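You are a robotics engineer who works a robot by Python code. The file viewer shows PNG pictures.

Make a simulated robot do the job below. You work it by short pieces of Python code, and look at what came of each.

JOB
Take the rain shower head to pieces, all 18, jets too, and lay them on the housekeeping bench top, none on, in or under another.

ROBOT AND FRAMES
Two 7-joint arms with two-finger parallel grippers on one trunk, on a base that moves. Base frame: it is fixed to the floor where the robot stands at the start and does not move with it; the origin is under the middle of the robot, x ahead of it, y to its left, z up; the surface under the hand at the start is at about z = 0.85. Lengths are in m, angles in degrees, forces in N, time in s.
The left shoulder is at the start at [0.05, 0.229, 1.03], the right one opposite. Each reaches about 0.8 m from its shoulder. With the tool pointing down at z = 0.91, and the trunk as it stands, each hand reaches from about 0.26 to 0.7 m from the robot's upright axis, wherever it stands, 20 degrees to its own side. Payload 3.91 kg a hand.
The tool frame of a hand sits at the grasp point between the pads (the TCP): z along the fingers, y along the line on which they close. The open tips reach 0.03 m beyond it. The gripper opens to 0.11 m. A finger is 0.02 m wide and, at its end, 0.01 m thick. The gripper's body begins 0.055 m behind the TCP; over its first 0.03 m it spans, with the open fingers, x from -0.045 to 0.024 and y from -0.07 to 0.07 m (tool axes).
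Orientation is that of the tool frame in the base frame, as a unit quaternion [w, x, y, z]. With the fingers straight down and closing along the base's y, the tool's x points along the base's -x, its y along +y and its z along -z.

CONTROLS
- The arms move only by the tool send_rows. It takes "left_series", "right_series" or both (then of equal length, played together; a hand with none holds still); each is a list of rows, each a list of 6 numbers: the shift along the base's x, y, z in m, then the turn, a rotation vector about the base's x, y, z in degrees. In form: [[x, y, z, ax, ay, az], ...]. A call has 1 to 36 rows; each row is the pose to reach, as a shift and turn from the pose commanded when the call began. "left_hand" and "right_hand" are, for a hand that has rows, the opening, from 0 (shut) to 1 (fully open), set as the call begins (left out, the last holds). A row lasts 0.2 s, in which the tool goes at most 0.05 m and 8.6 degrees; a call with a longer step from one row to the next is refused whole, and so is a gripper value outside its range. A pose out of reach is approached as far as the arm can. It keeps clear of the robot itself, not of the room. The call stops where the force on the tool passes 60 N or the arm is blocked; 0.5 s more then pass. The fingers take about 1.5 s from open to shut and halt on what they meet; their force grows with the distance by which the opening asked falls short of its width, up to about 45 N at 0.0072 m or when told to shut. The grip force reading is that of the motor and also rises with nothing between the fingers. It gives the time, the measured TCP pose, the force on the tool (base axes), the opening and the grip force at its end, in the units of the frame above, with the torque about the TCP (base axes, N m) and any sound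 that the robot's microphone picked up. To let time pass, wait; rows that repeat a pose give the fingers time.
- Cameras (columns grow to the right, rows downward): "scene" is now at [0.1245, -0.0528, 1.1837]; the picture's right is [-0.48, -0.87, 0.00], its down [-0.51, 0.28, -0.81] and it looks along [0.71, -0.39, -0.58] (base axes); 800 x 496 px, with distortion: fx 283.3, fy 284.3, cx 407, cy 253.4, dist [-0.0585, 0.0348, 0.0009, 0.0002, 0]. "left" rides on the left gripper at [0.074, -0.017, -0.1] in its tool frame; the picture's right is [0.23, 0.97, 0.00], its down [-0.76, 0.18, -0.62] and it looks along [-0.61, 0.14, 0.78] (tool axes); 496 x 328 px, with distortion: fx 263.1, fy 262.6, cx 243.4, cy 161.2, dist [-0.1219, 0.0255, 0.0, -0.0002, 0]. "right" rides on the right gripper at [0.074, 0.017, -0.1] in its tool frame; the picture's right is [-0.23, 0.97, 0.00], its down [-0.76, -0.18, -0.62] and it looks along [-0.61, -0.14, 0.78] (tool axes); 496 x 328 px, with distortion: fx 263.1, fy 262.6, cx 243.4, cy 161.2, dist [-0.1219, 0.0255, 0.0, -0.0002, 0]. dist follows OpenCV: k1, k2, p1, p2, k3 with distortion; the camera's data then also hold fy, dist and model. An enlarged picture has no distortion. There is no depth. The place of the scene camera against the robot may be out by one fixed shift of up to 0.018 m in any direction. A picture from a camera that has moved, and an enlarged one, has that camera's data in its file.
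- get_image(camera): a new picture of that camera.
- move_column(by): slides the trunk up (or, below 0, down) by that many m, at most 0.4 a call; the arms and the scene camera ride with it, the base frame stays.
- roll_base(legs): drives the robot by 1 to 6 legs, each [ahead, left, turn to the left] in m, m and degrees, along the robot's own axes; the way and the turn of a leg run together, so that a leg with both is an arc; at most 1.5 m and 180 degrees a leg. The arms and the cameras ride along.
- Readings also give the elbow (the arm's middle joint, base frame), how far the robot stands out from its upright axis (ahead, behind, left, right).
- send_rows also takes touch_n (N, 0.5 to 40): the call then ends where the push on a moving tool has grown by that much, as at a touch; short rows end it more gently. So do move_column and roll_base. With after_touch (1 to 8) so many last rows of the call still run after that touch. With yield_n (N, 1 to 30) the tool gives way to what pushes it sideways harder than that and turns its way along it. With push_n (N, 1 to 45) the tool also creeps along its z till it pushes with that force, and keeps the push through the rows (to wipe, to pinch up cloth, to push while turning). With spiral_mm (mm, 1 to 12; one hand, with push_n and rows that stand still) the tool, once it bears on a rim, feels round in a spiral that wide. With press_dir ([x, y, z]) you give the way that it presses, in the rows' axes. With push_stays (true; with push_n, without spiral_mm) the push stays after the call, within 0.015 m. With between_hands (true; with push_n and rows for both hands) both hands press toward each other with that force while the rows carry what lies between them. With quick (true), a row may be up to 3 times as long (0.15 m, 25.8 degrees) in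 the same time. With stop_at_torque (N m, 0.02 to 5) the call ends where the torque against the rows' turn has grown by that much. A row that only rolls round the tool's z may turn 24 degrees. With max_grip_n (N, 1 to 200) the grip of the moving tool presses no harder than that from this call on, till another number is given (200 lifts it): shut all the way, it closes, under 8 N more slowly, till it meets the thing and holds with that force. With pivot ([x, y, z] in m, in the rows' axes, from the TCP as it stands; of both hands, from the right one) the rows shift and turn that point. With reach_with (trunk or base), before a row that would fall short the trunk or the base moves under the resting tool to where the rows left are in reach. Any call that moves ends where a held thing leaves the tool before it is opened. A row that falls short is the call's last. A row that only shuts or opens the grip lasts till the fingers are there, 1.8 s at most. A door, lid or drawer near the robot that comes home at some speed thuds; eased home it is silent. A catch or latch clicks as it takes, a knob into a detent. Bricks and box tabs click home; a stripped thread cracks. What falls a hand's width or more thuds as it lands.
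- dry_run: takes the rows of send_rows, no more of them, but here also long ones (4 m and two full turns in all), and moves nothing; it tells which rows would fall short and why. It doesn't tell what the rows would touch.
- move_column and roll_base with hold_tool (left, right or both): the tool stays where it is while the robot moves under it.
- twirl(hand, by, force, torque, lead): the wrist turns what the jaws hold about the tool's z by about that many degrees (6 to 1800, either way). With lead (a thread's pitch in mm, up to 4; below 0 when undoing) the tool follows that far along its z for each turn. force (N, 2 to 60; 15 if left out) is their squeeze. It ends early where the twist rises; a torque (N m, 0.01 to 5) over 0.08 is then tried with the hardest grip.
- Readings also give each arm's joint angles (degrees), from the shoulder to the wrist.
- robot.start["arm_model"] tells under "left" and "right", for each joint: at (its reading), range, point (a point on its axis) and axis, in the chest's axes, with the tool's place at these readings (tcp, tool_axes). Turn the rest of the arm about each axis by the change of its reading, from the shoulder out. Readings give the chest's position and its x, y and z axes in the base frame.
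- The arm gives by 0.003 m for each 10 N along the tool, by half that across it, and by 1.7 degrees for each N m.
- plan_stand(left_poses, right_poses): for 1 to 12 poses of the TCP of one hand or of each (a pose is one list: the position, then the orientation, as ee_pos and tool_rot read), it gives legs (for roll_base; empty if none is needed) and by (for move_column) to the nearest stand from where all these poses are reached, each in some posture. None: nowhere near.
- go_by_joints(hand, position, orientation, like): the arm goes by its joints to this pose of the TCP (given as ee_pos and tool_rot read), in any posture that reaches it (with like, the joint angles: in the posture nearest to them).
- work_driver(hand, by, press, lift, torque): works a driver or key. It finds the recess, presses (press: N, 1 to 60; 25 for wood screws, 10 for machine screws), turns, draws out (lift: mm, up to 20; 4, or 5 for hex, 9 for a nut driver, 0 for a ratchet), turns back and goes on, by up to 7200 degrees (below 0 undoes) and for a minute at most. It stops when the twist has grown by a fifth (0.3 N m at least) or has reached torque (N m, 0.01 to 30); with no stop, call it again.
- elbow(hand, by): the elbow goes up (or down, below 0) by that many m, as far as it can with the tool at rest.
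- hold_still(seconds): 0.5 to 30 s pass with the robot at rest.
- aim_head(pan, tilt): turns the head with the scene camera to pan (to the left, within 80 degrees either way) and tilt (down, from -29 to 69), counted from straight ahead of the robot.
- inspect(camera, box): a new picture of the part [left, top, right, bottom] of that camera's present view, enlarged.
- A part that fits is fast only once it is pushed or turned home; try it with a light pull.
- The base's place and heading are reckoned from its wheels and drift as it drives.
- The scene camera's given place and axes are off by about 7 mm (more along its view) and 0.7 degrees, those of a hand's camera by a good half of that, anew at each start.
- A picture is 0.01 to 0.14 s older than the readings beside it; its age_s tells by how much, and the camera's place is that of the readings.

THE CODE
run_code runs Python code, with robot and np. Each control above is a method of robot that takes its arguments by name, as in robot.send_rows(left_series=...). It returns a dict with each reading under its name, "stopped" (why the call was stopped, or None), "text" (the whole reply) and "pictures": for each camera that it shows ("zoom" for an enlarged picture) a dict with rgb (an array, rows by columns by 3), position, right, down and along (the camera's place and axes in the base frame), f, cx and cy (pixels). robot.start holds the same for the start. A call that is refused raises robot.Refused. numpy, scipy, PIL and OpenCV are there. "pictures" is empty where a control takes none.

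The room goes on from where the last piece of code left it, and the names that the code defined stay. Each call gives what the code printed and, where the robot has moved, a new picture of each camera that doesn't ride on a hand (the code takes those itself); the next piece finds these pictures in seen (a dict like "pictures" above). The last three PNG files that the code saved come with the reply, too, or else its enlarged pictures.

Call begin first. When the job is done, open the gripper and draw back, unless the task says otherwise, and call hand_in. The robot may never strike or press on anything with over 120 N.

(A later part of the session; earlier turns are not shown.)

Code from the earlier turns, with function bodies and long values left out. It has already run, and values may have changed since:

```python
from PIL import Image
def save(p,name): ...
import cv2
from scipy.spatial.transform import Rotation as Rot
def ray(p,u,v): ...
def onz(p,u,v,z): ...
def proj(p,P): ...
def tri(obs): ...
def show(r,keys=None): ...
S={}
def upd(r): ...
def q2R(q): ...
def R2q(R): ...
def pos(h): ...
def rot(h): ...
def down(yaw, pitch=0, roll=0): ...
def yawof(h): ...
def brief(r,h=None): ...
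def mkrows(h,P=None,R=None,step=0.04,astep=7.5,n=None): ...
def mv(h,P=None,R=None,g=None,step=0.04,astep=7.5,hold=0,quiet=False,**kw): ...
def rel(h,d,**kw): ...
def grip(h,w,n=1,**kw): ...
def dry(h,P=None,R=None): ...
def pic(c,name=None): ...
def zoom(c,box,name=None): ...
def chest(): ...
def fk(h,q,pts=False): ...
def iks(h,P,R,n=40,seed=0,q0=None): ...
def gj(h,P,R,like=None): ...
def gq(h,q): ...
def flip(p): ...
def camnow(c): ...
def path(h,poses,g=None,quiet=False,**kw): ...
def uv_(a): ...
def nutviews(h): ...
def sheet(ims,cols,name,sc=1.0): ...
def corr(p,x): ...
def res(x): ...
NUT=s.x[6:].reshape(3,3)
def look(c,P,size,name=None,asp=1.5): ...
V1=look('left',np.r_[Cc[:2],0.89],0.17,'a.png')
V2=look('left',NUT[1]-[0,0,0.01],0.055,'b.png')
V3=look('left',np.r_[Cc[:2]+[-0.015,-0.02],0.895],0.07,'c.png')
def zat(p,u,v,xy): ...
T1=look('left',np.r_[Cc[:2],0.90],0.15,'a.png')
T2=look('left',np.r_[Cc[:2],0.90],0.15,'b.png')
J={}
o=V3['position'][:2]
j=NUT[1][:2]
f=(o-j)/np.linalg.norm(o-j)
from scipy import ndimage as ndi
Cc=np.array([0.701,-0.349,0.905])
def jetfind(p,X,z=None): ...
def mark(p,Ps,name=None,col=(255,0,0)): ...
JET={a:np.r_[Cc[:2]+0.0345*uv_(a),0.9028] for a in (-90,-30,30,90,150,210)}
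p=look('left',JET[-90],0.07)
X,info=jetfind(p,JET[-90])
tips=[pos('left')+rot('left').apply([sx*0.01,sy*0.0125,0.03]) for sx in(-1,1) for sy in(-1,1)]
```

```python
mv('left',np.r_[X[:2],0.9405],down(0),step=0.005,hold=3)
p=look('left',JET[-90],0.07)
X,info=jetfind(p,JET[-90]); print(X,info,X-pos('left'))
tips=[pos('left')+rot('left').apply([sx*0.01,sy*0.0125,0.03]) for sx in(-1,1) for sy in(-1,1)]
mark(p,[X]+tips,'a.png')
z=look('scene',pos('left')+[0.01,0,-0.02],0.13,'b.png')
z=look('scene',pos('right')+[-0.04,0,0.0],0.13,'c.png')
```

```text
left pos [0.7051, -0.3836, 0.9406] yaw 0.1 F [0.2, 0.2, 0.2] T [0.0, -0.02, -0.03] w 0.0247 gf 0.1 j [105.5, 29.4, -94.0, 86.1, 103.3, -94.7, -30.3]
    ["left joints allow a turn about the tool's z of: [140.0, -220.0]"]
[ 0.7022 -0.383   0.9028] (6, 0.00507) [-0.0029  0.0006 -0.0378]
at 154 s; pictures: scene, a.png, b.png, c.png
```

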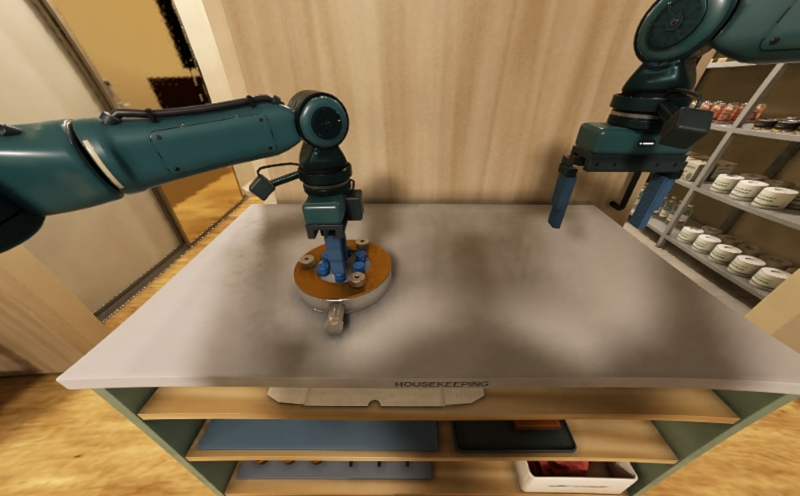

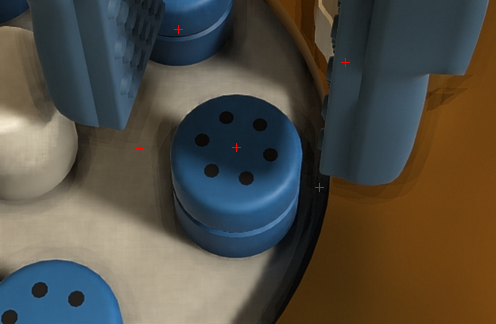

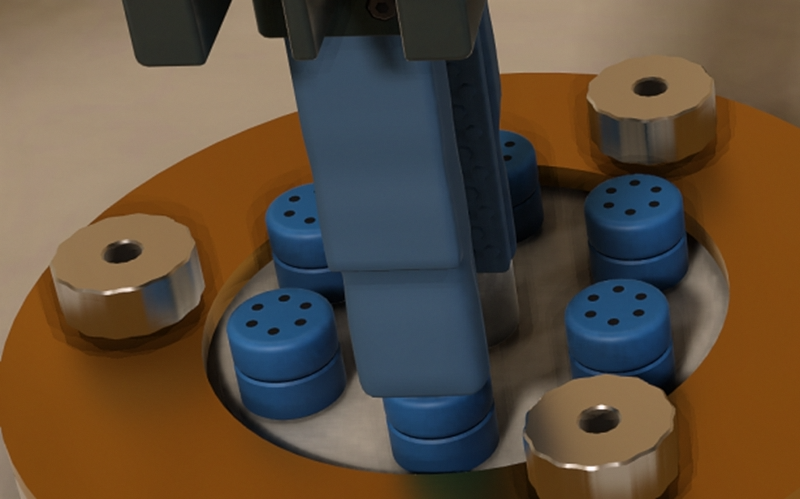

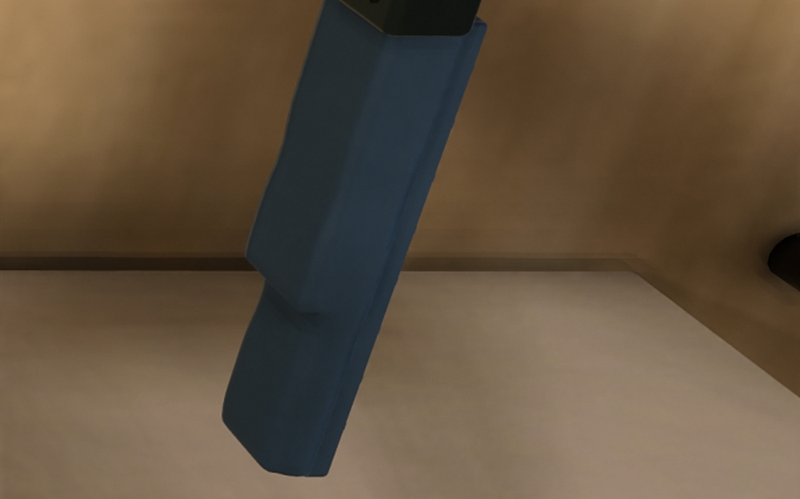

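```python
r=robot.get_image(camera='left'); print(list(r.keys())); print(r['text'])
c=r['pictures']['left']; print(c['position']-rot('left').apply([0.074,-0.017,-0.1]),pos('left'))
r=upd(robot.hold_still(seconds=1)); brief(r,'left')
r=robot.get_image(camera='left');c=r['pictures']['left']; print(c['position']-rot('left').apply([0.074,-0.017,-0.1]),pos('left'))
print(rot('left').inv().apply(c['position']-pos('left')))
```

```text
['stopped', 'text', 'taken', 'pictures']
taken
[ 0.7051 -0.3828  0.9425] [ 0.7051 -0.3836  0.9406]
left pos [0.705, -0.3836, 0.9408] yaw 0.1 F [0.5, 0.7, 0.1] T [-0.01, 0.04, 0.01] w 0.0247 gf 0.1 j [105.5, 29.4, -93.9, 86.1, 103.3, -94.7, -30.3]
[ 0.705  -0.3828  0.9426] [ 0.705  -0.3836  0.9408]
[ 0.074  -0.0162 -0.1018]
at 155 s; pictures: scene
```

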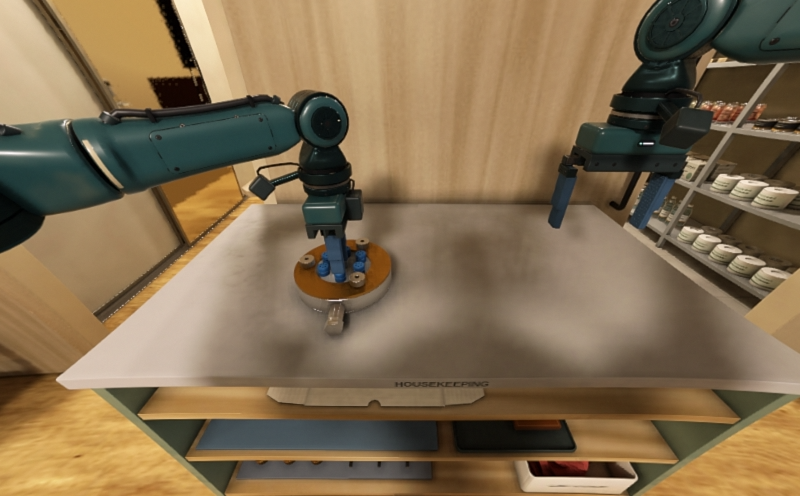

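```python
OFF={'left':np.array([0.074,-0.017,-0.1]),'right':np.array([0.074,0.017,-0.1])}
cum=np.zeros(3)
for d in ([0,0,0.01],[-0.005,0,0],[-0.005,0,0],[0,0.005,0],[0.005,0,0],[0,-0.005,0],[0,0,0.005],[0.002,0,-0.005]):
    r=upd(robot.send_rows(left_series=[d+[0,0,0]]*3)); cum+=d
    c=pic('left'); t=c['position']-rot('left').apply(OFF['left'])
    p=look('left',JET[-90],0.06); X,info=jetfind(p,JET[-90])
    print(pos('left')-cum,t-cum,fk('left',S['left_joint angles'])[0]-cum,X[:2],info, c['along'])
```

```text
[ 0.7043 -0.3845  0.943 ] [ 0.705  -0.384   0.9424] [ 0.704  -0.3843  0.9421] [ 0.7007 -0.384 ] (6, 0.00504) [ 0.6058  0.1405 -0.7831]
[ 0.7044 -0.385   0.9412] [ 0.7059 -0.3837  0.9435] [ 0.7044 -0.3847  0.9426] [ 0.7022 -0.3828] (6, 0.00509) [ 0.6068  0.1417 -0.7822]
[ 0.7045 -0.3854  0.942 ] [ 0.706  -0.384   0.9426] [ 0.7042 -0.3844  0.9423] [ 0.702  -0.3838] (6, 0.00505) [ 0.6061  0.1412 -0.7827]
[ 0.7023 -0.3848  0.942 ] [ 0.703  -0.384   0.9423] [ 0.7039 -0.3849  0.9429] [ 0.6997 -0.3838] (6, 0.00504) [ 0.6063  0.141  -0.7826]
[ 0.7046 -0.3863  0.9421] [ 0.7065 -0.3843  0.943 ] [ 0.7038 -0.3849  0.9426] [ 0.7034 -0.3835] (6, 0.00507) [ 0.6061  0.1421 -0.7826]
[ 0.7051 -0.3858  0.9434] [ 0.706  -0.3836  0.9421] [ 0.7043 -0.3853  0.9416] [ 0.7021 -0.383 ] (6, 0.00505) [ 0.6065  0.1401 -0.7825]
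[ 0.7034 -0.3854  0.9422] [ 0.7051 -0.3845  0.9412] [ 0.704  -0.3848  0.941 ] [ 0.701  -0.3838] (6, 0.00504) [ 0.6061  0.1417 -0.7827]
[ 0.7043 -0.3863  0.9414] [ 0.7042 -0.3853  0.9419] [ 0.7041 -0.3851  0.942 ] [ 0.7    -0.3846] (6, 0.00504) [ 0.6046  0.1403 -0.7841]
at 160 s; pictures: scene, 226_zoom.png, 230_zoom.png, 234_zoom.png
```

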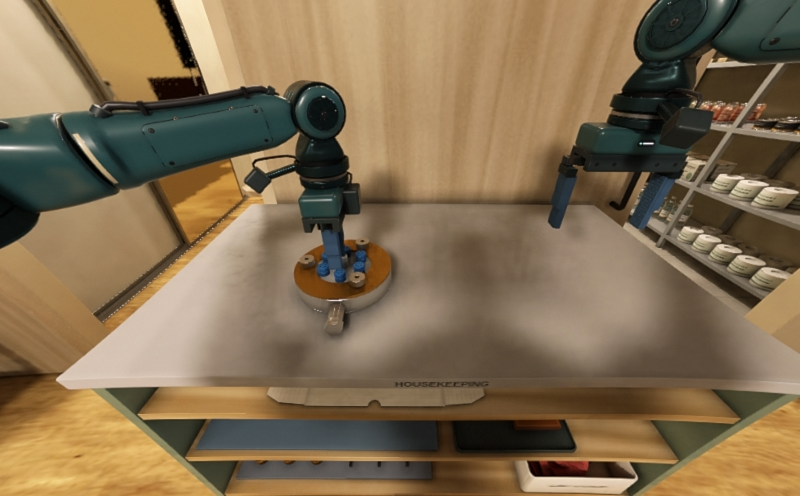

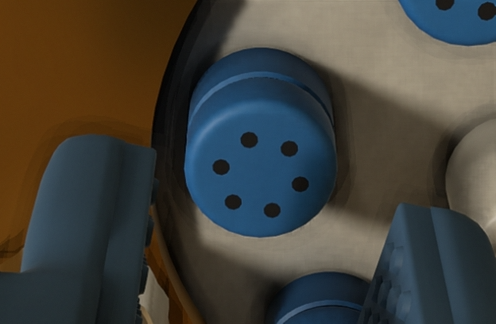

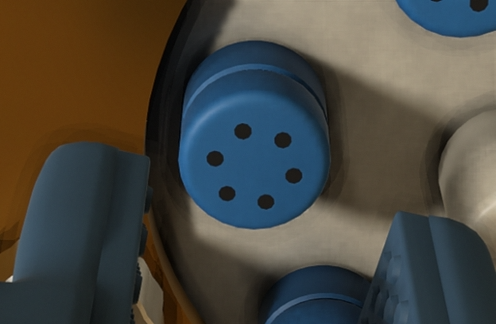

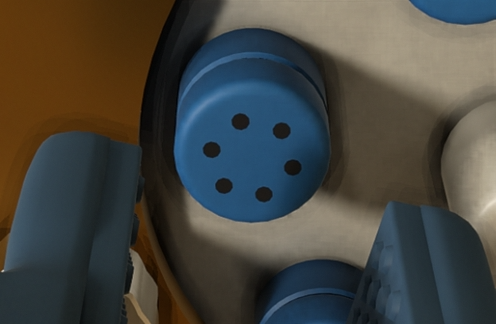

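```python
OFF['left']=np.array([0.0736,-0.0165,-0.1])
CMD={'left':[np.array([0.7041,-0.3853,0.9422])+cum,down(0)],'right':[np.array([1.0795,-0.421,1.029]),down(87)]}
def mpos(h): return np.array(S[h+'_ee_pos'])
def mrot(h): return q2R(S[h+'_tool_rot'])
def pos(h): return CMD[h][0].copy()
def rot(h): return CMD[h][1]
def sync(h,w=1.0):
    CMD[h][0]=CMD[h][0]+w*(mpos(h)-CMD[h][0])
    CMD[h][1]=Rot.from_rotvec(w*(mrot(h)*CMD[h][1].inv()).as_rotvec())*CMD[h][1]
def brief(r,h=None):
    for k in ([h] if h else ['left','right']):
        m=mrot(k).as_matrix(); y=np.degrees(np.arctan2(m[1,1],m[0,1]))-90
        print(k,'pos',r[k+'_ee_pos'],'cmd',pos(k),'yaw %.1f'%(((y+180)%360)-180),'F',r[k+'_wrist_force'],'T',r[k+'_torque'],'w',r[k+'_width'],'gf',r[k+'_finger_force'],'j',[round(x) for x in r[k+'_joint angles']])
    extra=[l for l in r['text'].split('\n') if not l.startswith(('left_','right_','clock','trunk travel','robot x','stands out','chest','head pan','stops so far','left joints allow','right joints allow'))]
    if extra: print('   ',extra)
def send(h,rows,g=None,quiet=False,**kw):
    a={h+'_series':[[float(x) for x in row] for row in rows]}
    if g is not None: a[h+'_hand']=float(min(1,g))
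    P0,R_=pos(h),rot(h)
    r=upd(robot.send_rows(**a,**kw))
    last=np.array(rows[-1],float)
    if not r['stopped'] and not any(k in kw for k in('yield_n','push_n','pivot')):
        CMD[h]=[P0+last[:3],Rot.from_rotvec(last[3:],degrees=True)*R_]
        e=np.linalg.norm(mpos(h)-pos(h))
        if e>0.006: print('!! off by',mpos(h)-pos(h)); quiet=False
        elif np.linalg.norm(r[h+'_wrist_force'])<2.5: sync(h,0.1)
    elif r['stopped'] and "row's line" in r['text'] and np.linalg.norm(last[:3])>1e-4 and np.linalg.norm(last[3:])<1.0 and np.linalg.norm(np.cross(np.array(rows[0][:3]),last[:3]))<1e-7:
        u=last[:3]/np.linalg.norm(last[:3]); CMD[h][0]=P0+u*(u@(mpos(h)-P0))
    else: sync(h)
    if not quiet or r['stopped']: brief(r,h)
    return r
def mv(h,P=None,R=None,g=None,step=0.04,astep=7.5,hold=0,quiet=False,**kw):
    rows=mkrows(h,P,R,step,astep)
    if len(rows)+hold>36: rows=mkrows(h,P,R,n=36-hold)
    return send(h,rows+[rows[-1]]*hold,g,quiet,**kw)
def path(h,poses,g=None,quiet=False,**kw):
    P0=pos(h);R_=rot(h)
    return send(h,[np.r_[np.array(P)-P0,(R*R_.inv()).as_rotvec(degrees=True)] for P,R in poses],g,quiet,**kw)
def grip(h,w,n=1,quiet=False,**kw): return send(h,[[0]*6]*n,w/0.11,quiet,**kw)
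def gj(h,P,R,like=None):
    kw={} if like is None else {'like':[float(x) for x in like]}
    r=upd(robot.go_by_joints(hand=h,position=[float(x) for x in P],orientation=R2q(R),**kw)); CMD[h]=[np.array(P,float),R]; sync(h,0.4); brief(r,h); return r
def fixp(p,c):
    if c!='scene':
        p['R']=mrot(c); p['tcp']=pos(c); p['hand']=c
        t=pos(c)+mrot(c).apply(OFF[c])
        if np.linalg.norm(t-p['position'])<0.004: p['position']=t
    return p
def pic(c,name=None):
    p=fixp(robot.get_image(camera=c)['pictures'][c],c)
    if name: save(p,name)
    return p
def zoom(c,box,name=None):
    p=fixp(robot.inspect(camera=c,box=[int(b) for b in box])['pictures']['zoom'],c)
    if name: save(p,name)
    return p
mv('left',[0.701,-0.3835,0.941],down(0),hold=2)
p=look('left',JET[-90],0.07)
X,info=jetfind(p,JET[-90]); print(X,info,X-pos('left'))
tips=[pos('left')+rot('left').apply([sx*0.01,sy*0.0125,0.03]) for sx in(-1,1) for sy in(-1,1)]
mark(p,[X]+tips,'a.png')
mv('left',np.r_[X[:2],0.9252],down(0),step=0.003,touch_n=3)
p=look('left',JET[-90],0.07,'b.png')
```

```text
left pos [0.702, -0.3833, 0.94] cmd [ 0.7011 -0.3835  0.9409] yaw 0.1 F [0.0, -0.1, -0.4] T [0.01, -0.03, 0.04] w 0.0247 gf 0.0 j [106, 30, -95, 86, 104, -94, -31]
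[ 0.7008 -0.3837  0.9028] (6, 0.00508) [-0.0003 -0.0003 -0.0381]
left pos [0.7007, -0.3832, 0.9249] cmd [ 0.7008 -0.3837  0.9252] yaw 0.1 F [0.3, 0.6, 0.2] T [0.0, 0.02, -0.02] w 0.0247 gf 0.1 j [105, 30, -95, 87, 102, -93, -30]
at 163 s; pictures: scene, a.png, b.png
```

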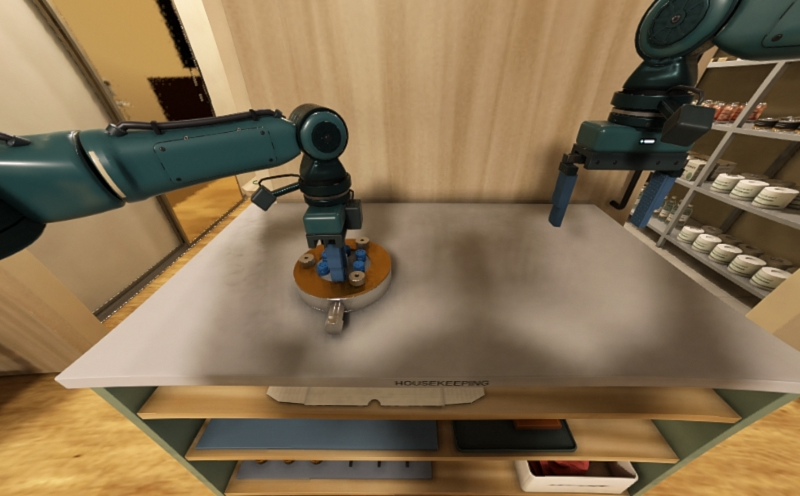

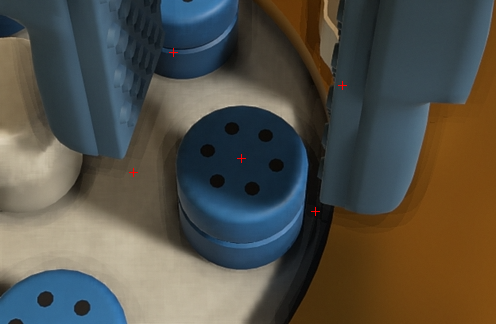

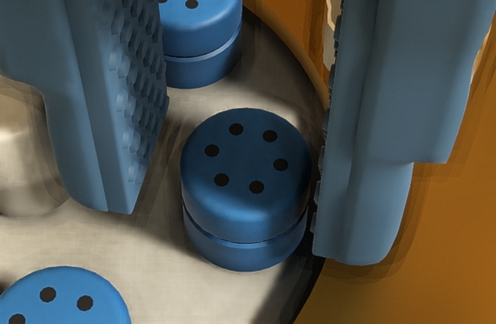

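```python
grip('left',0.0,n=2,max_grip_n=20)
r=rel('left',[0,0,0.012],step=0.001,touch_n=8)
p=look('left',JET[-90],0.07,'a.png')
z=look('scene',JET[-90]+[0.012,-0.015,0],0.13,'b.png')
```

```text
left pos [0.7011, -0.3863, 0.9252] cmd [ 0.7008 -0.3837  0.9252] yaw 0.0 F [-0.9, -5.4, -0.2] T [-0.17, 0.0, 0.02] w 0.0177 gf 17.0 j [105, 30, -95, 87, 102, -93, -30]
left pos [0.7009, -0.3822, 0.9358] cmd [ 0.7008 -0.3835  0.937 ] yaw 0.0 F [0.8, 0.3, -0.2] T [-0.02, 0.02, -0.01] w 0.0177 gf 16.5 j [106, 30, -94, 87, 103, -94, -31]
    ['heard: pop']
at 167 s; pictures: scene, a.png, b.png
```

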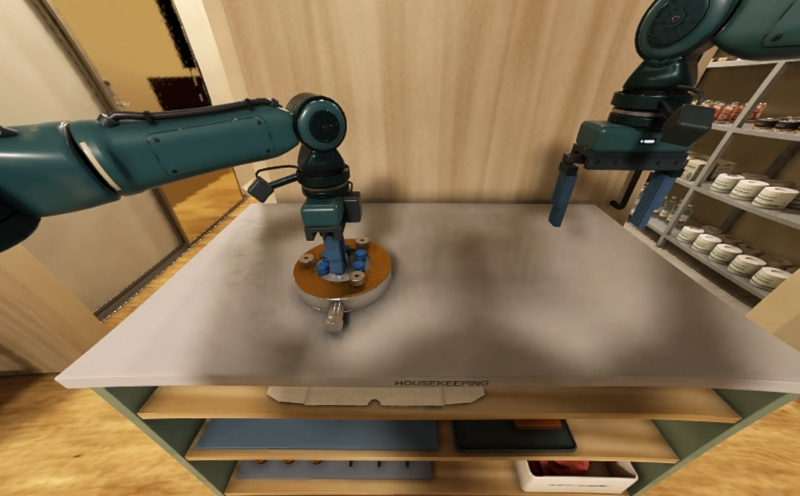

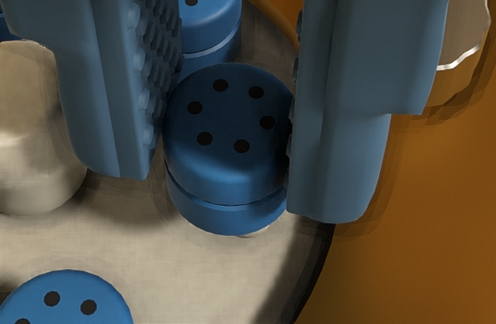

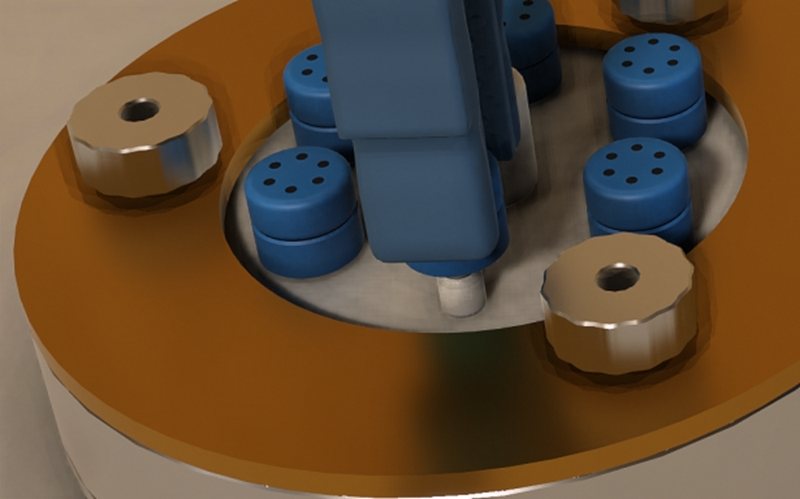

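```python
def setdown(h,xy,zt,R=None,zc=0.975,w=None,touch=2.5,lift=0.05,over=0.005):
    # zt: expected TCP height at contact
    R=rot(h) if R is None else R
    if pos(h)[2]<zc-0.001:
        r=mv(h,np.r_[pos(h)[:2],zc],step=0.012,quiet=True)
        if r['stopped']: return r
    r=mv(h,np.r_[xy,zc],R,step=0.03,quiet=True)
    if r['stopped']: return r
    r=mv(h,np.r_[xy,zt+0.007],R,step=0.02,hold=1,quiet=True)
    if r['stopped']: return r
    r=mv(h,np.r_[xy,zt-over],R,step=0.0012,touch_n=touch,quiet=True)
    if not r['stopped']: print('no touch'); brief(r,h); return r
    grip(h,(S[h+'_width']+0.012) if w is None else w,n=2,quiet=True)
    return rel(h,[0,0,lift],step=0.015,quiet=True)
SL=[(0.44,-0.45),(0.495,-0.45),(0.55,-0.45),(0.44,-0.39),(0.495,-0.39),(0.55,-0.39)]
dry('left',np.r_[SL[0],0.9],down(0))
setdown('left',SL[0],0.8902,down(0))
p=look('left',np.r_[SL[0],0.86],0.1,'a.png')
```

```text
every row is in reach
left pos [0.44, -0.4497, 0.8905] cmd [ 0.44   -0.45    0.8905] yaw 0.1 F [0.7, 0.0, -0.6] T [0.05, 0.01, 0.03] w 0.0177 gf 17.1 j [101, 74, -94, 105, 94, -95, -56]
    ["stopped in row 8 (left hand): the force on the tool changed by as much as was asked; the commanded pose now lies on the row's line, as far along as the tool got"]
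at 176 s; pictures: scene, a.png
```

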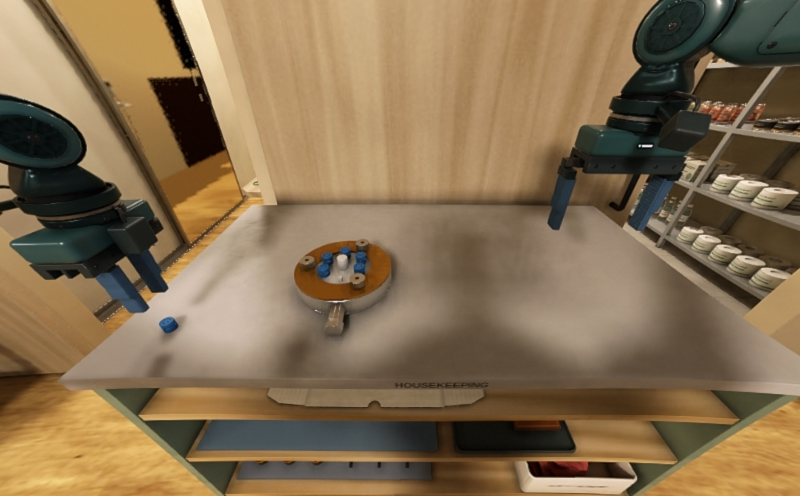

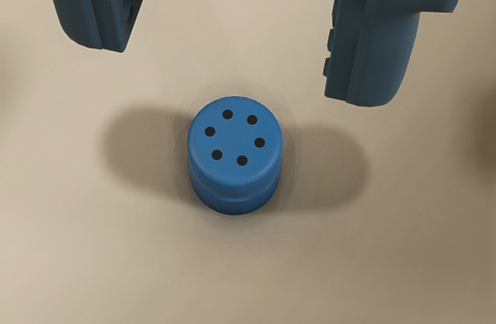

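```python
X,info=jetfind(p,np.r_[SL[0],0.8678]); print(X,info,rot('left').inv().apply(X-pos('left')))
BIAS=np.array([0,-0.0008,0])
def takejet(a,yaw,slot,k):
    h='left'
    if pos(h)[2]<0.96: mv(h,np.r_[pos(h)[:2],0.965],quiet=True)
    mv(h,np.r_[JET[a][:2],0.965],down(yaw),g=0.0255/0.11,quiet=True,max_grip_n=200)
    mv(h,np.r_[JET[a][:2],0.945],down(yaw),step=0.01,hold=3,quiet=True)
    p=look(h,JET[a],0.07); X,info=jetfind(p,JET[a]); print('jet',a,X,info,X-JET[a])
    if X is None or np.linalg.norm(X-JET[a])>0.004 or abs(S[h+'_width']-0.025)>0.002: save(p,'a.png'); return False
    X=X+down(yaw).apply(BIAS)
    mv(h,np.r_[X[:2],0.942],down(yaw),hold=1,quiet=True)
    r=mv(h,np.r_[X[:2],0.9252],down(yaw),step=0.003,touch_n=3,quiet=True)
    if r['stopped']: return False
    r=grip(h,0.0,n=2,max_grip_n=20)
    if not 0.016<r[h+'_width']<0.02: return False
    r=rel(h,[0,0,0.013],step=0.001,touch_n=12)
    if r['stopped']: return False
    r=setdown(h,slot,0.8902,down(yaw if k is None else k))
    return not r['stopped'] and S[h+'_width']>0.025
print(takejet(-30,60,SL[1],87))
```

```text
[ 0.4401 -0.4489  0.8678] (6, 0.00507) [-0.0001  0.0009  0.0728]
jet -30 [ 0.7305 -0.3677  0.9028] (6, 0.00501) [-0.0003 -0.0015  0.    ]
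left pos [0.7311, -0.3673, 0.9246] cmd [ 0.7313 -0.3681  0.9252] yaw 60.2 F [0.9, 2.9, 0.5] T [0.03, 0.01, -0.05] w 0.0179 gf 17.1 j [103, 24, -95, 80, 102, -93, 29]
left pos [0.7322, -0.3683, 0.9372] cmd [ 0.7313 -0.3681  0.9381] yaw 60.2 F [-0.6, -0.3, -0.2] T [0.01, 0.02, 0.02] w 0.0179 gf 16.4 j [104, 24, -94, 80, 102, -94, 29]
    ['heard: pop']
left pos [0.4948, -0.4508, 0.8912] cmd [ 0.4951 -0.45    0.8912] yaw 87.1 F [0.8, 0.4, 0.1] T [0.02, -0.02, 0.01] w 0.0179 gf 17.1 j [105, 68, -99, 108, 97, -93, 40]
    ["stopped in row 8 (left hand): the force on the tool changed by as much as was asked; the commanded pose now lies on the row's line, as far along as the tool got"]
True
at 195 s; pictures: scene, 264_zoom.png
```

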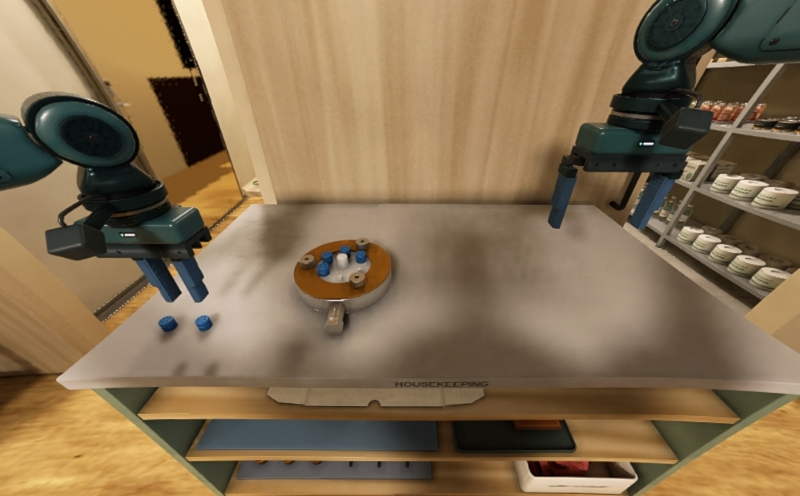

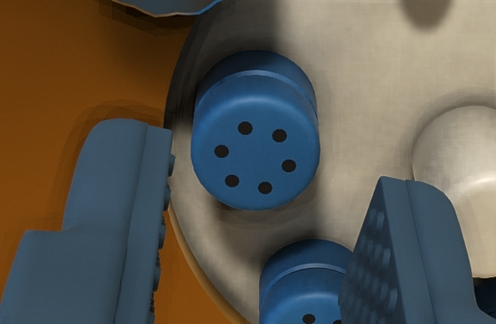

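```python
ok=takejet(30,120,SL[2],87); print(ok)
if ok: print(takejet(90,0,SL[3],0))
```

```text
jet 30 [ 0.7302 -0.3322  0.9028] (6, 0.00508) [-0.0007 -0.0004  0.    ]
left pos [0.7302, -0.3317, 0.9254] cmd [ 0.7308 -0.3318  0.9253] yaw 120.2 F [-0.4, 1.2, 0.8] T [-0.02, 0.02, 0.01] w 0.0176 gf 16.8 j [104, 19, -97, 69, 103, -92, 82]
left pos [0.7312, -0.333, 0.9384] cmd [ 0.7308 -0.3319  0.9383] yaw 120.2 F [-0.5, 0.2, 0.1] T [-0.04, 0.01, 0.02] w 0.0176 gf 17.3 j [105, 19, -96, 68, 104, -94, 81]
    ['heard: pop']
left pos [0.5481, -0.4496, 0.892] cmd [ 0.5499 -0.45    0.892 ] yaw 86.7 F [-0.2, 1.0, 1.0] T [0.0, -0.02, -0.03] w 0.0176 gf 17.6 j [104, 60, -98, 110, 98, -92, 48]
    ["stopped in row 7 (left hand): the force on the tool changed by as much as was asked; the commanded pose now lies on the row's line, as far along as the tool got"]
True
jet 90 [ 0.7007 -0.3137  0.9028] (6, 0.00504) [-0.0003  0.0008  0.    ]
left pos [0.7013, -0.3142, 0.9264] cmd [ 0.7008 -0.3143  0.9251] yaw -0.1 F [0.1, -3.8, 2.2] T [-0.06, -0.03, 0.01] w 0.0179 gf 16.8 j [99, 21, -89, 65, 96, -97, -43]
left pos [0.7012, -0.3143, 0.9384] cmd [ 0.7008 -0.3143  0.9382] yaw -0.1 F [-0.2, 0.2, -0.8] T [0.05, 0.0, 0.01] w 0.0179 gf 16.7 j [100, 21, -89, 64, 96, -98, -43]
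    ['heard: pop']
left pos [0.4406, -0.3892, 0.8933] cmd [ 0.44   -0.3899  0.8933] yaw 0.1 F [-0.7, -0.5, 0.0] T [-0.01, 0.03, 0.0] w 0.0179 gf 16.0 j [96, 64, -89, 89, 92, -96, -62]
    ["stopped in row 7 (left hand): the force on the tool changed by as much as was asked; the commanded pose now lies on the row's line, as far along as the tool got"]
True
at 233 s; pictures: scene, 280_zoom.png, 295_zoom.png
```

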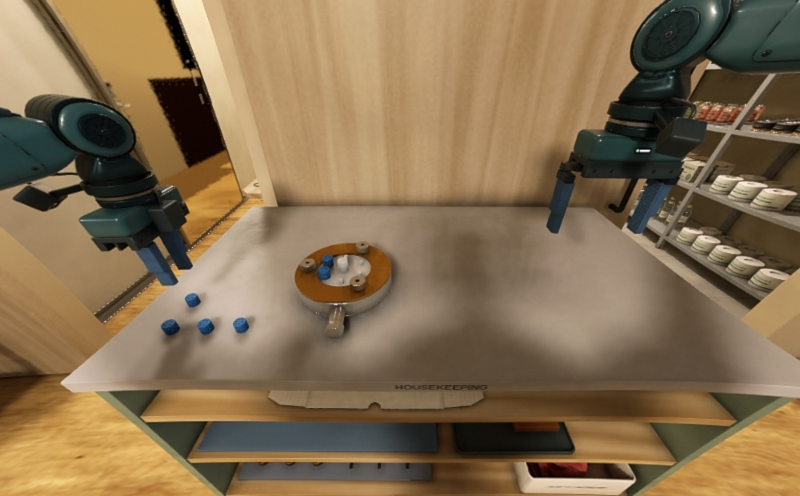

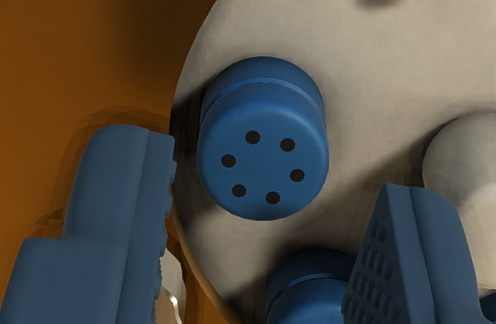

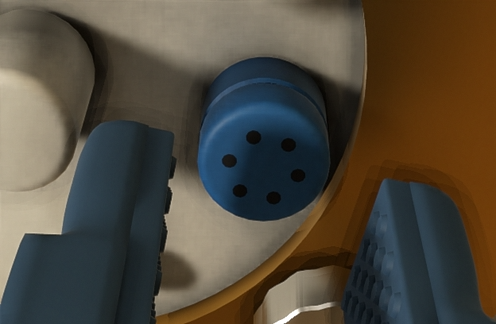

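```python
ok=takejet(150,60,SL[4],60); print(ok)
if ok: print(takejet(210,120,SL[5],87))
print(S['chest position'],S['right_ee_pos'])
```

```text
jet 150 [ 0.6696 -0.3303  0.9028] (6, 0.00514) [-0.0015  0.0014  0.    ]
left pos [0.6707, -0.3304, 0.9248] cmd [ 0.6703 -0.3307  0.9252] yaw 59.9 F [3.3, -0.9, 0.4] T [-0.01, -0.14, 0.02] w 0.018 gf 17.5 j [98, 29, -89, 74, 95, -96, 19]
left pos [0.6709, -0.3303, 0.9372] cmd [ 0.6704 -0.3307  0.9381] yaw 59.9 F [0.1, -0.7, 0.5] T [0.0, -0.02, -0.02] w 0.018 gf 16.8 j [99, 28, -88, 73, 96, -98, 18]
    ['heard: pop']
left pos [0.4967, -0.3901, 0.8911] cmd [ 0.4951 -0.3899  0.8911] yaw 60.0 F [-0.7, 0.1, 0.2] T [-0.01, -0.02, 0.01] w 0.018 gf 17.6 j [97, 59, -91, 93, 94, -95, 7]
    ["stopped in row 8 (left hand): the force on the tool changed by as much as was asked; the commanded pose now lies on the row's line, as far along as the tool got"]
True
jet 210 [ 0.6701 -0.3679  0.9028] (6, 0.00504) [-0.0011 -0.0016  0.    ]
left pos [0.6709, -0.3679, 0.9261] cmd [ 0.6708 -0.3675  0.9253] yaw 120.3 F [-3.2, 0.7, 0.8] T [0.0, 0.04, 0.0] w 0.0179 gf 17.2 j [101, 33, -92, 84, 99, -96, 85]
left pos [0.6702, -0.3692, 0.9382] cmd [ 0.6707 -0.3677  0.9383] yaw 120.3 F [-0.2, -0.4, 0.2] T [-0.01, -0.02, -0.03] w 0.0179 gf 17.0 j [102, 33, -91, 84, 100, -97, 85]
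    ['heard: pop']
left pos [0.5505, -0.3891, 0.8929] cmd [ 0.5501 -0.3901  0.8929] yaw 87.0 F [-0.8, 0.5, -0.9] T [0.01, 0.01, 0.02] w 0.0179 gf 17.3 j [96, 53, -90, 95, 94, -95, 42]
    ["stopped in row 7 (left hand): the force on the tool changed by as much as was asked; the commanded pose now lies on the row's line, as far along as the tool got"]
True
[0.8036, -0.8879, 1.0365] [1.0792, -0.4218, 1.028]
at 270 s; pictures: scene, 311_zoom.png, 326_zoom.png
```

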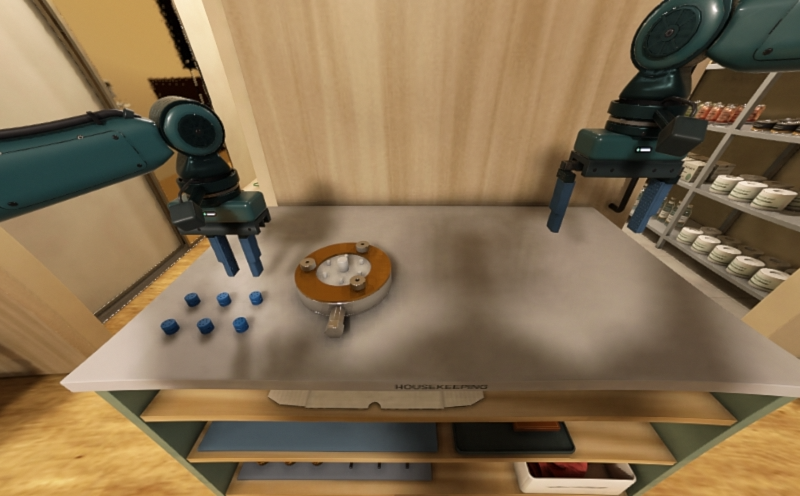

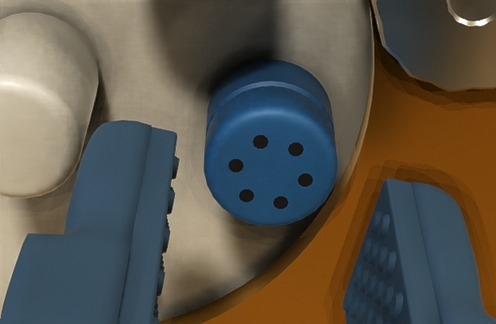

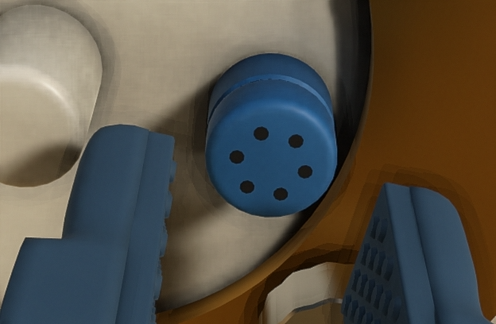

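```python
Cc=np.array([0.7008,-0.3494,0.905])
NUT=[np.r_[Cc[:2]+0.063*uv_(a),0.905] for a in (180,-60,60)]
def circ(c,r,n=24): return [np.array(c)+np.r_[r*uv_(a),0] for a in np.arange(n)*360/n]
def dots(p,Ps,name=None,col=(255,0,0),im=None):
    im=p['rgb'].copy() if im is None else im
    for u,v in proj(p,np.array(Ps)): cv2.circle(im,(int(round(u)),int(round(v))),1,col,-1)
    if name: Image.fromarray(im).save(name)
    return im
def hovernut(i,yaw,name):
    h='left'
    if pos(h)[2]<0.96: mv(h,np.r_[pos(h)[:2],0.965],quiet=True)
    mv(h,np.r_[NUT[i][:2],0.965],down(yaw),g=0.036/0.11,quiet=True,max_grip_n=200)
    mv(h,np.r_[NUT[i][:2],0.945],down(yaw),step=0.01,hold=3)
    p=look(h,NUT[i],0.06); b=-down(yaw).apply(BIAS)
    dots(p,circ(NUT[i]+b,0.013)+circ(NUT[i]+b,0.0035,12),name); return p
p=hovernut(0,60,'a.png')
```

```text
left pos [0.6379, -0.3494, 0.9437] cmd [ 0.6378 -0.3494  0.9449] yaw 60.0 F [0.1, -0.4, -0.1] T [0.01, -0.01, -0.01] w 0.036 gf 0.0 j [98, 35, -85, 81, 95, -100, 19]
at 273 s; pictures: scene, a.png
```

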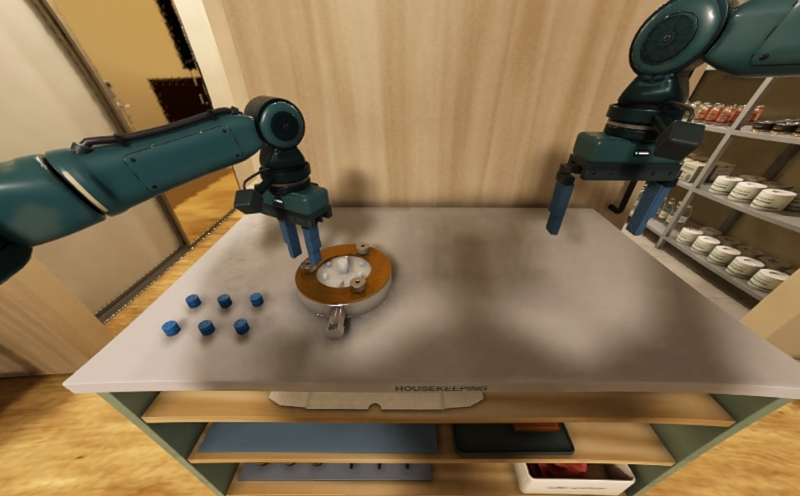

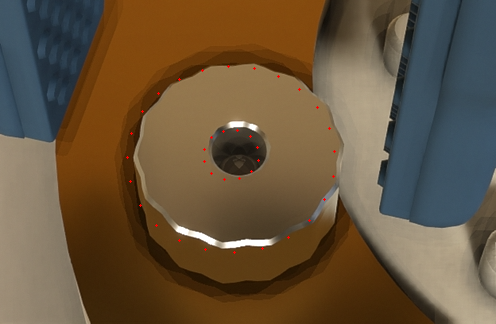

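```python
X=onz(p,239,150,0.905)+rot('left').apply(BIAS); print(X-NUT[0]); NUT[0]=(X+NUT[0])/2*0+X
r=mv('left',np.r_[NUT[0][:2],0.9255],step=0.003,touch_n=3)
def twirl(h,**kw):
    r=upd(robot.twirl(hand=h,**kw)); sync(h); brief(r,h); return r
r=twirl('left',by=-360,force=25,lead=-1.0,torque=0.8)
z=look('scene',NUT[0]+[0.012,-0.015,-0.005],0.1,'b.png')
```

```text
[ 0.0012  0.0003 -0.    ]
left pos [0.64, -0.3481, 0.926] cmd [ 0.6391 -0.349   0.9255] yaw 60.0 F [0.2, -0.4, 0.8] T [0.0, 0.02, -0.01] w 0.036 gf 0.1 j [96, 35, -86, 82, 94, -98, 19]
left pos [0.6385, -0.3491, 0.9265] cmd [ 0.6385 -0.3491  0.9265] yaw 60.0 F [-0.1, -0.1, -0.6] T [-0.02, 0.01, 0.01] w 0.0382 gf 0.0 j [84, 33, -68, 82, 83, -108, 19]
    ['fingers rolled: -360.0', 'strokes: 4']
at 308 s; pictures: scene, b.png
```

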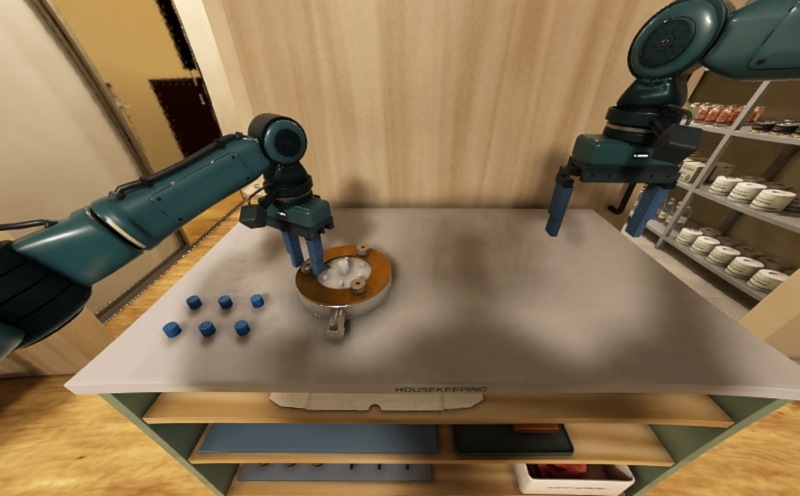

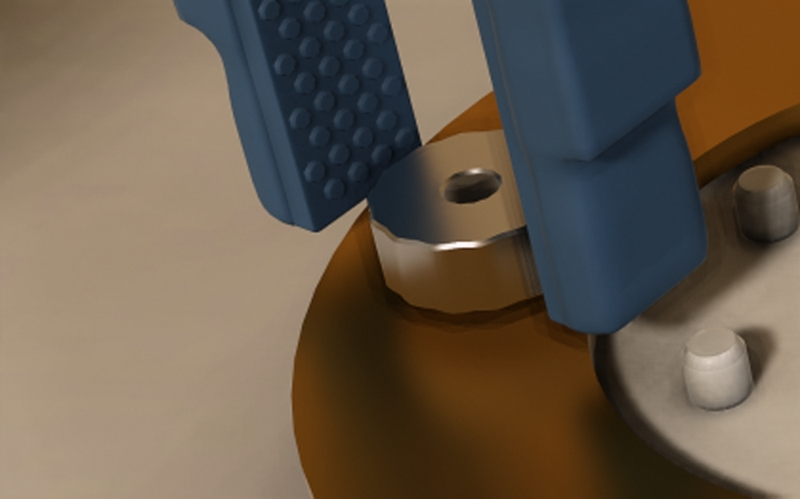

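```python
print(r['text'])
p=look('left',NUT[0],0.06); b=-rot('left').apply(BIAS)
dots(p,circ(NUT[0]+b,0.013)+circ(NUT[0]+b,0.0035,12),'a.png')
```

```text
clock: 308.4
left_ee_pos: [0.6385, -0.3491, 0.9265]
left_tool_rot: [0.003, -0.5, 0.866, -0.002]
left_wrist_force: [-0.1, -0.1, -0.6]
left_mean force: [-0.08, -0.02, 0.02]
left_torque: [-0.02, 0.01, 0.01]
left_width: 0.0382
left_finger_force: 0.0
left_joint angles: [84.5, 33.4, -67.7, 81.6, 82.6, -108.0, 18.9]
left_elbow: [0.435, -0.5506, 1.0216]
right_ee_pos: [1.0792, -0.4217, 1.028]
right_tool_rot: [0.002, -0.688, 0.725, 0.002]
right_wrist_force: [-0.3, -0.3, 0.1]
right_mean force: [-0.09, 0.21, 0.01]
right_torque: [-0.01, 0.02, -0.01]
right_width: 0.1096
right_finger_force: 0.1
right_joint angles: [130.3, 43.2, -117.0, 88.6, 117.9, -93.3, 39.5]
right_elbow: [1.2418, -0.6742, 1.1927]
trunk travel left (down, up): [-0.263, 0.24]
robot x, y, heading: [0.805, -0.8912, 87.2]
stands out: [0.579, 0.295, 0.457, 0.501]
chest position: [0.8037, -0.8888, 1.043]
chest axes: [[0.0492, 0.9988, 0.0], [-0.9988, 0.0492, 0.0], [0.0, 0.0, 1.0]]
head pan, tilt: [0.1, 35.0]
stops so far: 1
fingers rolled: -360.0
strokes: 4
at 308 s; pictures: a.png
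```

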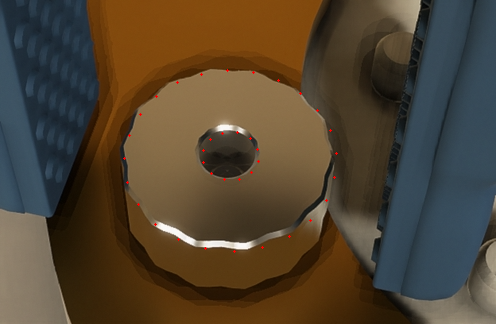

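```python
r=upd(robot.elbow(hand='left',by=0.08)); brief(r,'left')
r=twirl('left',by=-1440,force=20,lead=-1.2,torque=0.8)
p=look('left',pos('left')-[0,0,0.022],0.07,'a.png')
z=look('scene',NUT[0]+[0.012,-0.015,0.0],0.1,'b.png')
```

```text
left pos [0.6386, -0.3491, 0.9263] cmd [ 0.6385 -0.3491  0.9265] yaw 60.0 F [0.1, -0.1, 0.3] T [0.0, 0.01, 0.02] w 0.0382 gf 0.1 j [104, 35, -98, 82, 102, -91, 18]
left pos [0.6402, -0.3498, 0.9293] cmd [ 0.6402 -0.3498  0.9293] yaw -169.7 F [-0.1, -0.2, 0.9] T [0.01, -0.01, 0.0] w 0.0376 gf 0.0 j [78, 30, -56, 82, 74, -115, 148]
    ['fingers rolled: -1030.0', 'strokes: 7']
at 382 s; pictures: scene, a.png, b.png
```

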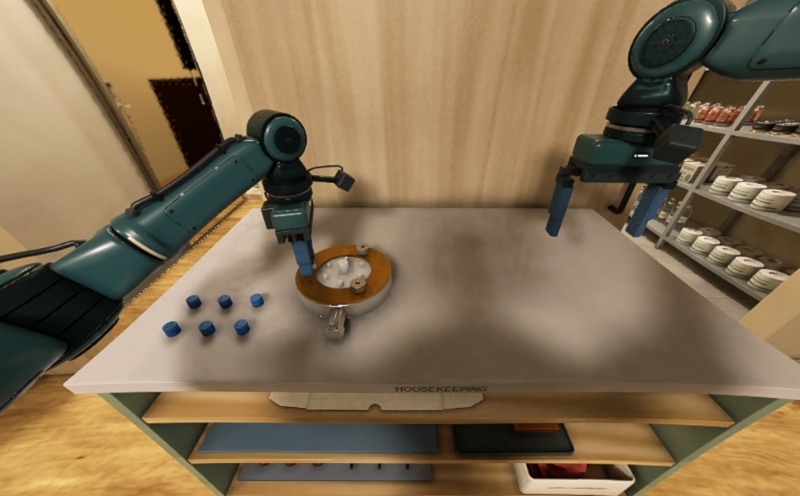

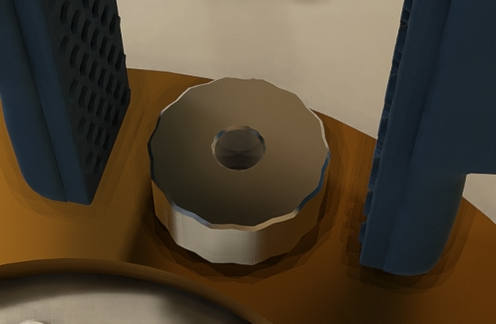

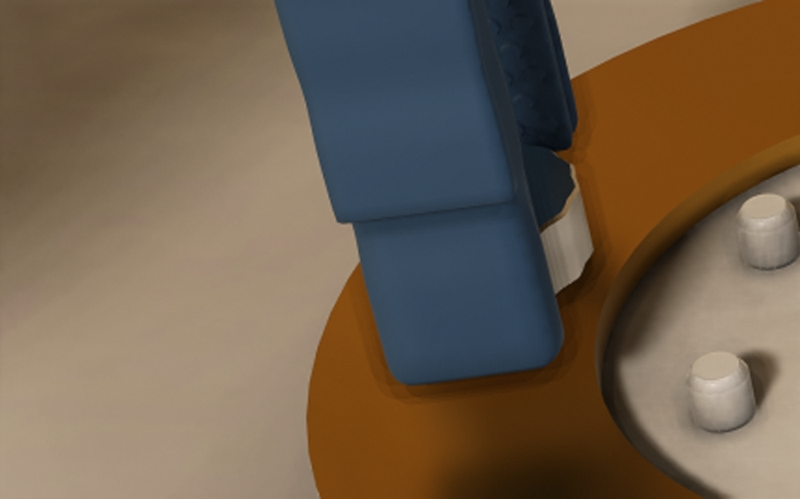

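```python
print(r['text']); print([k for k in r.keys()])
print(zat(p,238,148,NUT[0][:2]))
```

```text
clock: 382.2
left_ee_pos: [0.6402, -0.3498, 0.9293]
left_tool_rot: [-0.005, 0.996, 0.09, 0.001]
left_wrist_force: [-0.1, -0.2, 0.9]
left_mean force: [0.16, -0.07, 0.03]
left_torque: [0.01, -0.01, 0.0]
left_width: 0.0376
left_finger_force: 0.0
left_joint angles: [77.9, 30.3, -56.0, 82.2, 74.1, -115.1, 148.0]
left_elbow: [0.4503, -0.548, 0.9922]
right_ee_pos: [1.0801, -0.422, 1.028]
right_tool_rot: [0.002, -0.688, 0.725, 0.002]
right_wrist_force: [0.1, 0.3, 0.0]
right_mean force: [-0.26, -0.25, -0.06]
right_torque: [-0.02, -0.01, 0.01]
right_width: 0.1096
right_finger_force: 0.0
right_joint angles: [130.3, 43.3, -116.9, 88.6, 117.8, -93.3, 39.5]
right_elbow: [1.242, -0.6742, 1.1874]
trunk travel left (down, up): [-0.26, 0.243]
robot x, y, heading: [0.805, -0.8912, 87.2]
stands out: [0.59, 0.295, 0.446, 0.501]
chest position: [0.8049, -0.89, 1.0416]
chest axes: [[0.0492, 0.9988, 0.0], [-0.9988, 0.0492, 0.0], [0.0, 0.0, 1.0]]
head pan, tilt: [0.1, 35.0]
stops so far: 1
fingers rolled: -1030.0
strokes: 7
['stopped', 'text', 'clock', 'left_ee_pos', 'left_tool_rot', 'left_wrist_force', 'left_mean force', 'left_torque', 'left_width', 'left_finger_force', 'left_joint angles', 'left_elbow', 'right_ee_pos', 'right_tool_rot', 'right_wrist_force', 'right_mean force', 'right_torque', 'right_width', 'right_finger_force', 'right_joint angles', 'right_elbow', 'trunk travel left (down, up)', 'robot x, y, heading', 'stands out', 'chest position', 'chest axes', 'head pan, tilt', 'stops so far', 'fingers rolled', 'strokes', 'pictures']
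(np.float64(0.9080199750284697), np.float64(0.0012818514222095023))
at 382 s; pictures: none, as the robot has not moved
```

```python
def elbowup(h,zt=1.11):
    dz=zt-S[h+'_elbow'][2]
    if dz>0.02: upd(robot.elbow(hand=h,by=float(dz)))
NUT[0][:2]=[0.6387,-0.3492]
elbowup('left')
mv('left',np.r_[NUT[0][:2],0.9295],down(100),quiet=True)
mv('left',np.r_[NUT[0][:2],0.9295],down(40),quiet=True)
elbowup('left')
r=twirl('left',by=-720,force=20,lead=-1.0,torque=0.8)
p=look('left',pos('left')-[0,0,0.022],0.07,'a.png')
z=look('scene',NUT[0]+[0.012,-0.015,0.0],0.1,'b.png')
```

```text
left pos [0.6382, -0.3491, 0.9369] cmd [ 0.6382 -0.3491  0.9369] yaw -169.7 F [-1.1, 0.3, 0.8] T [0.01, 0.0, -0.03] w 0.0236 gf 17.1 j [83, 32, -63, 80, 80, -112, 148]
    ['fingers rolled: -690.0', 'strokes: 7', 'stopped: it has come off its thread and is still held']
at 445 s; pictures: scene, a.png, b.png
```

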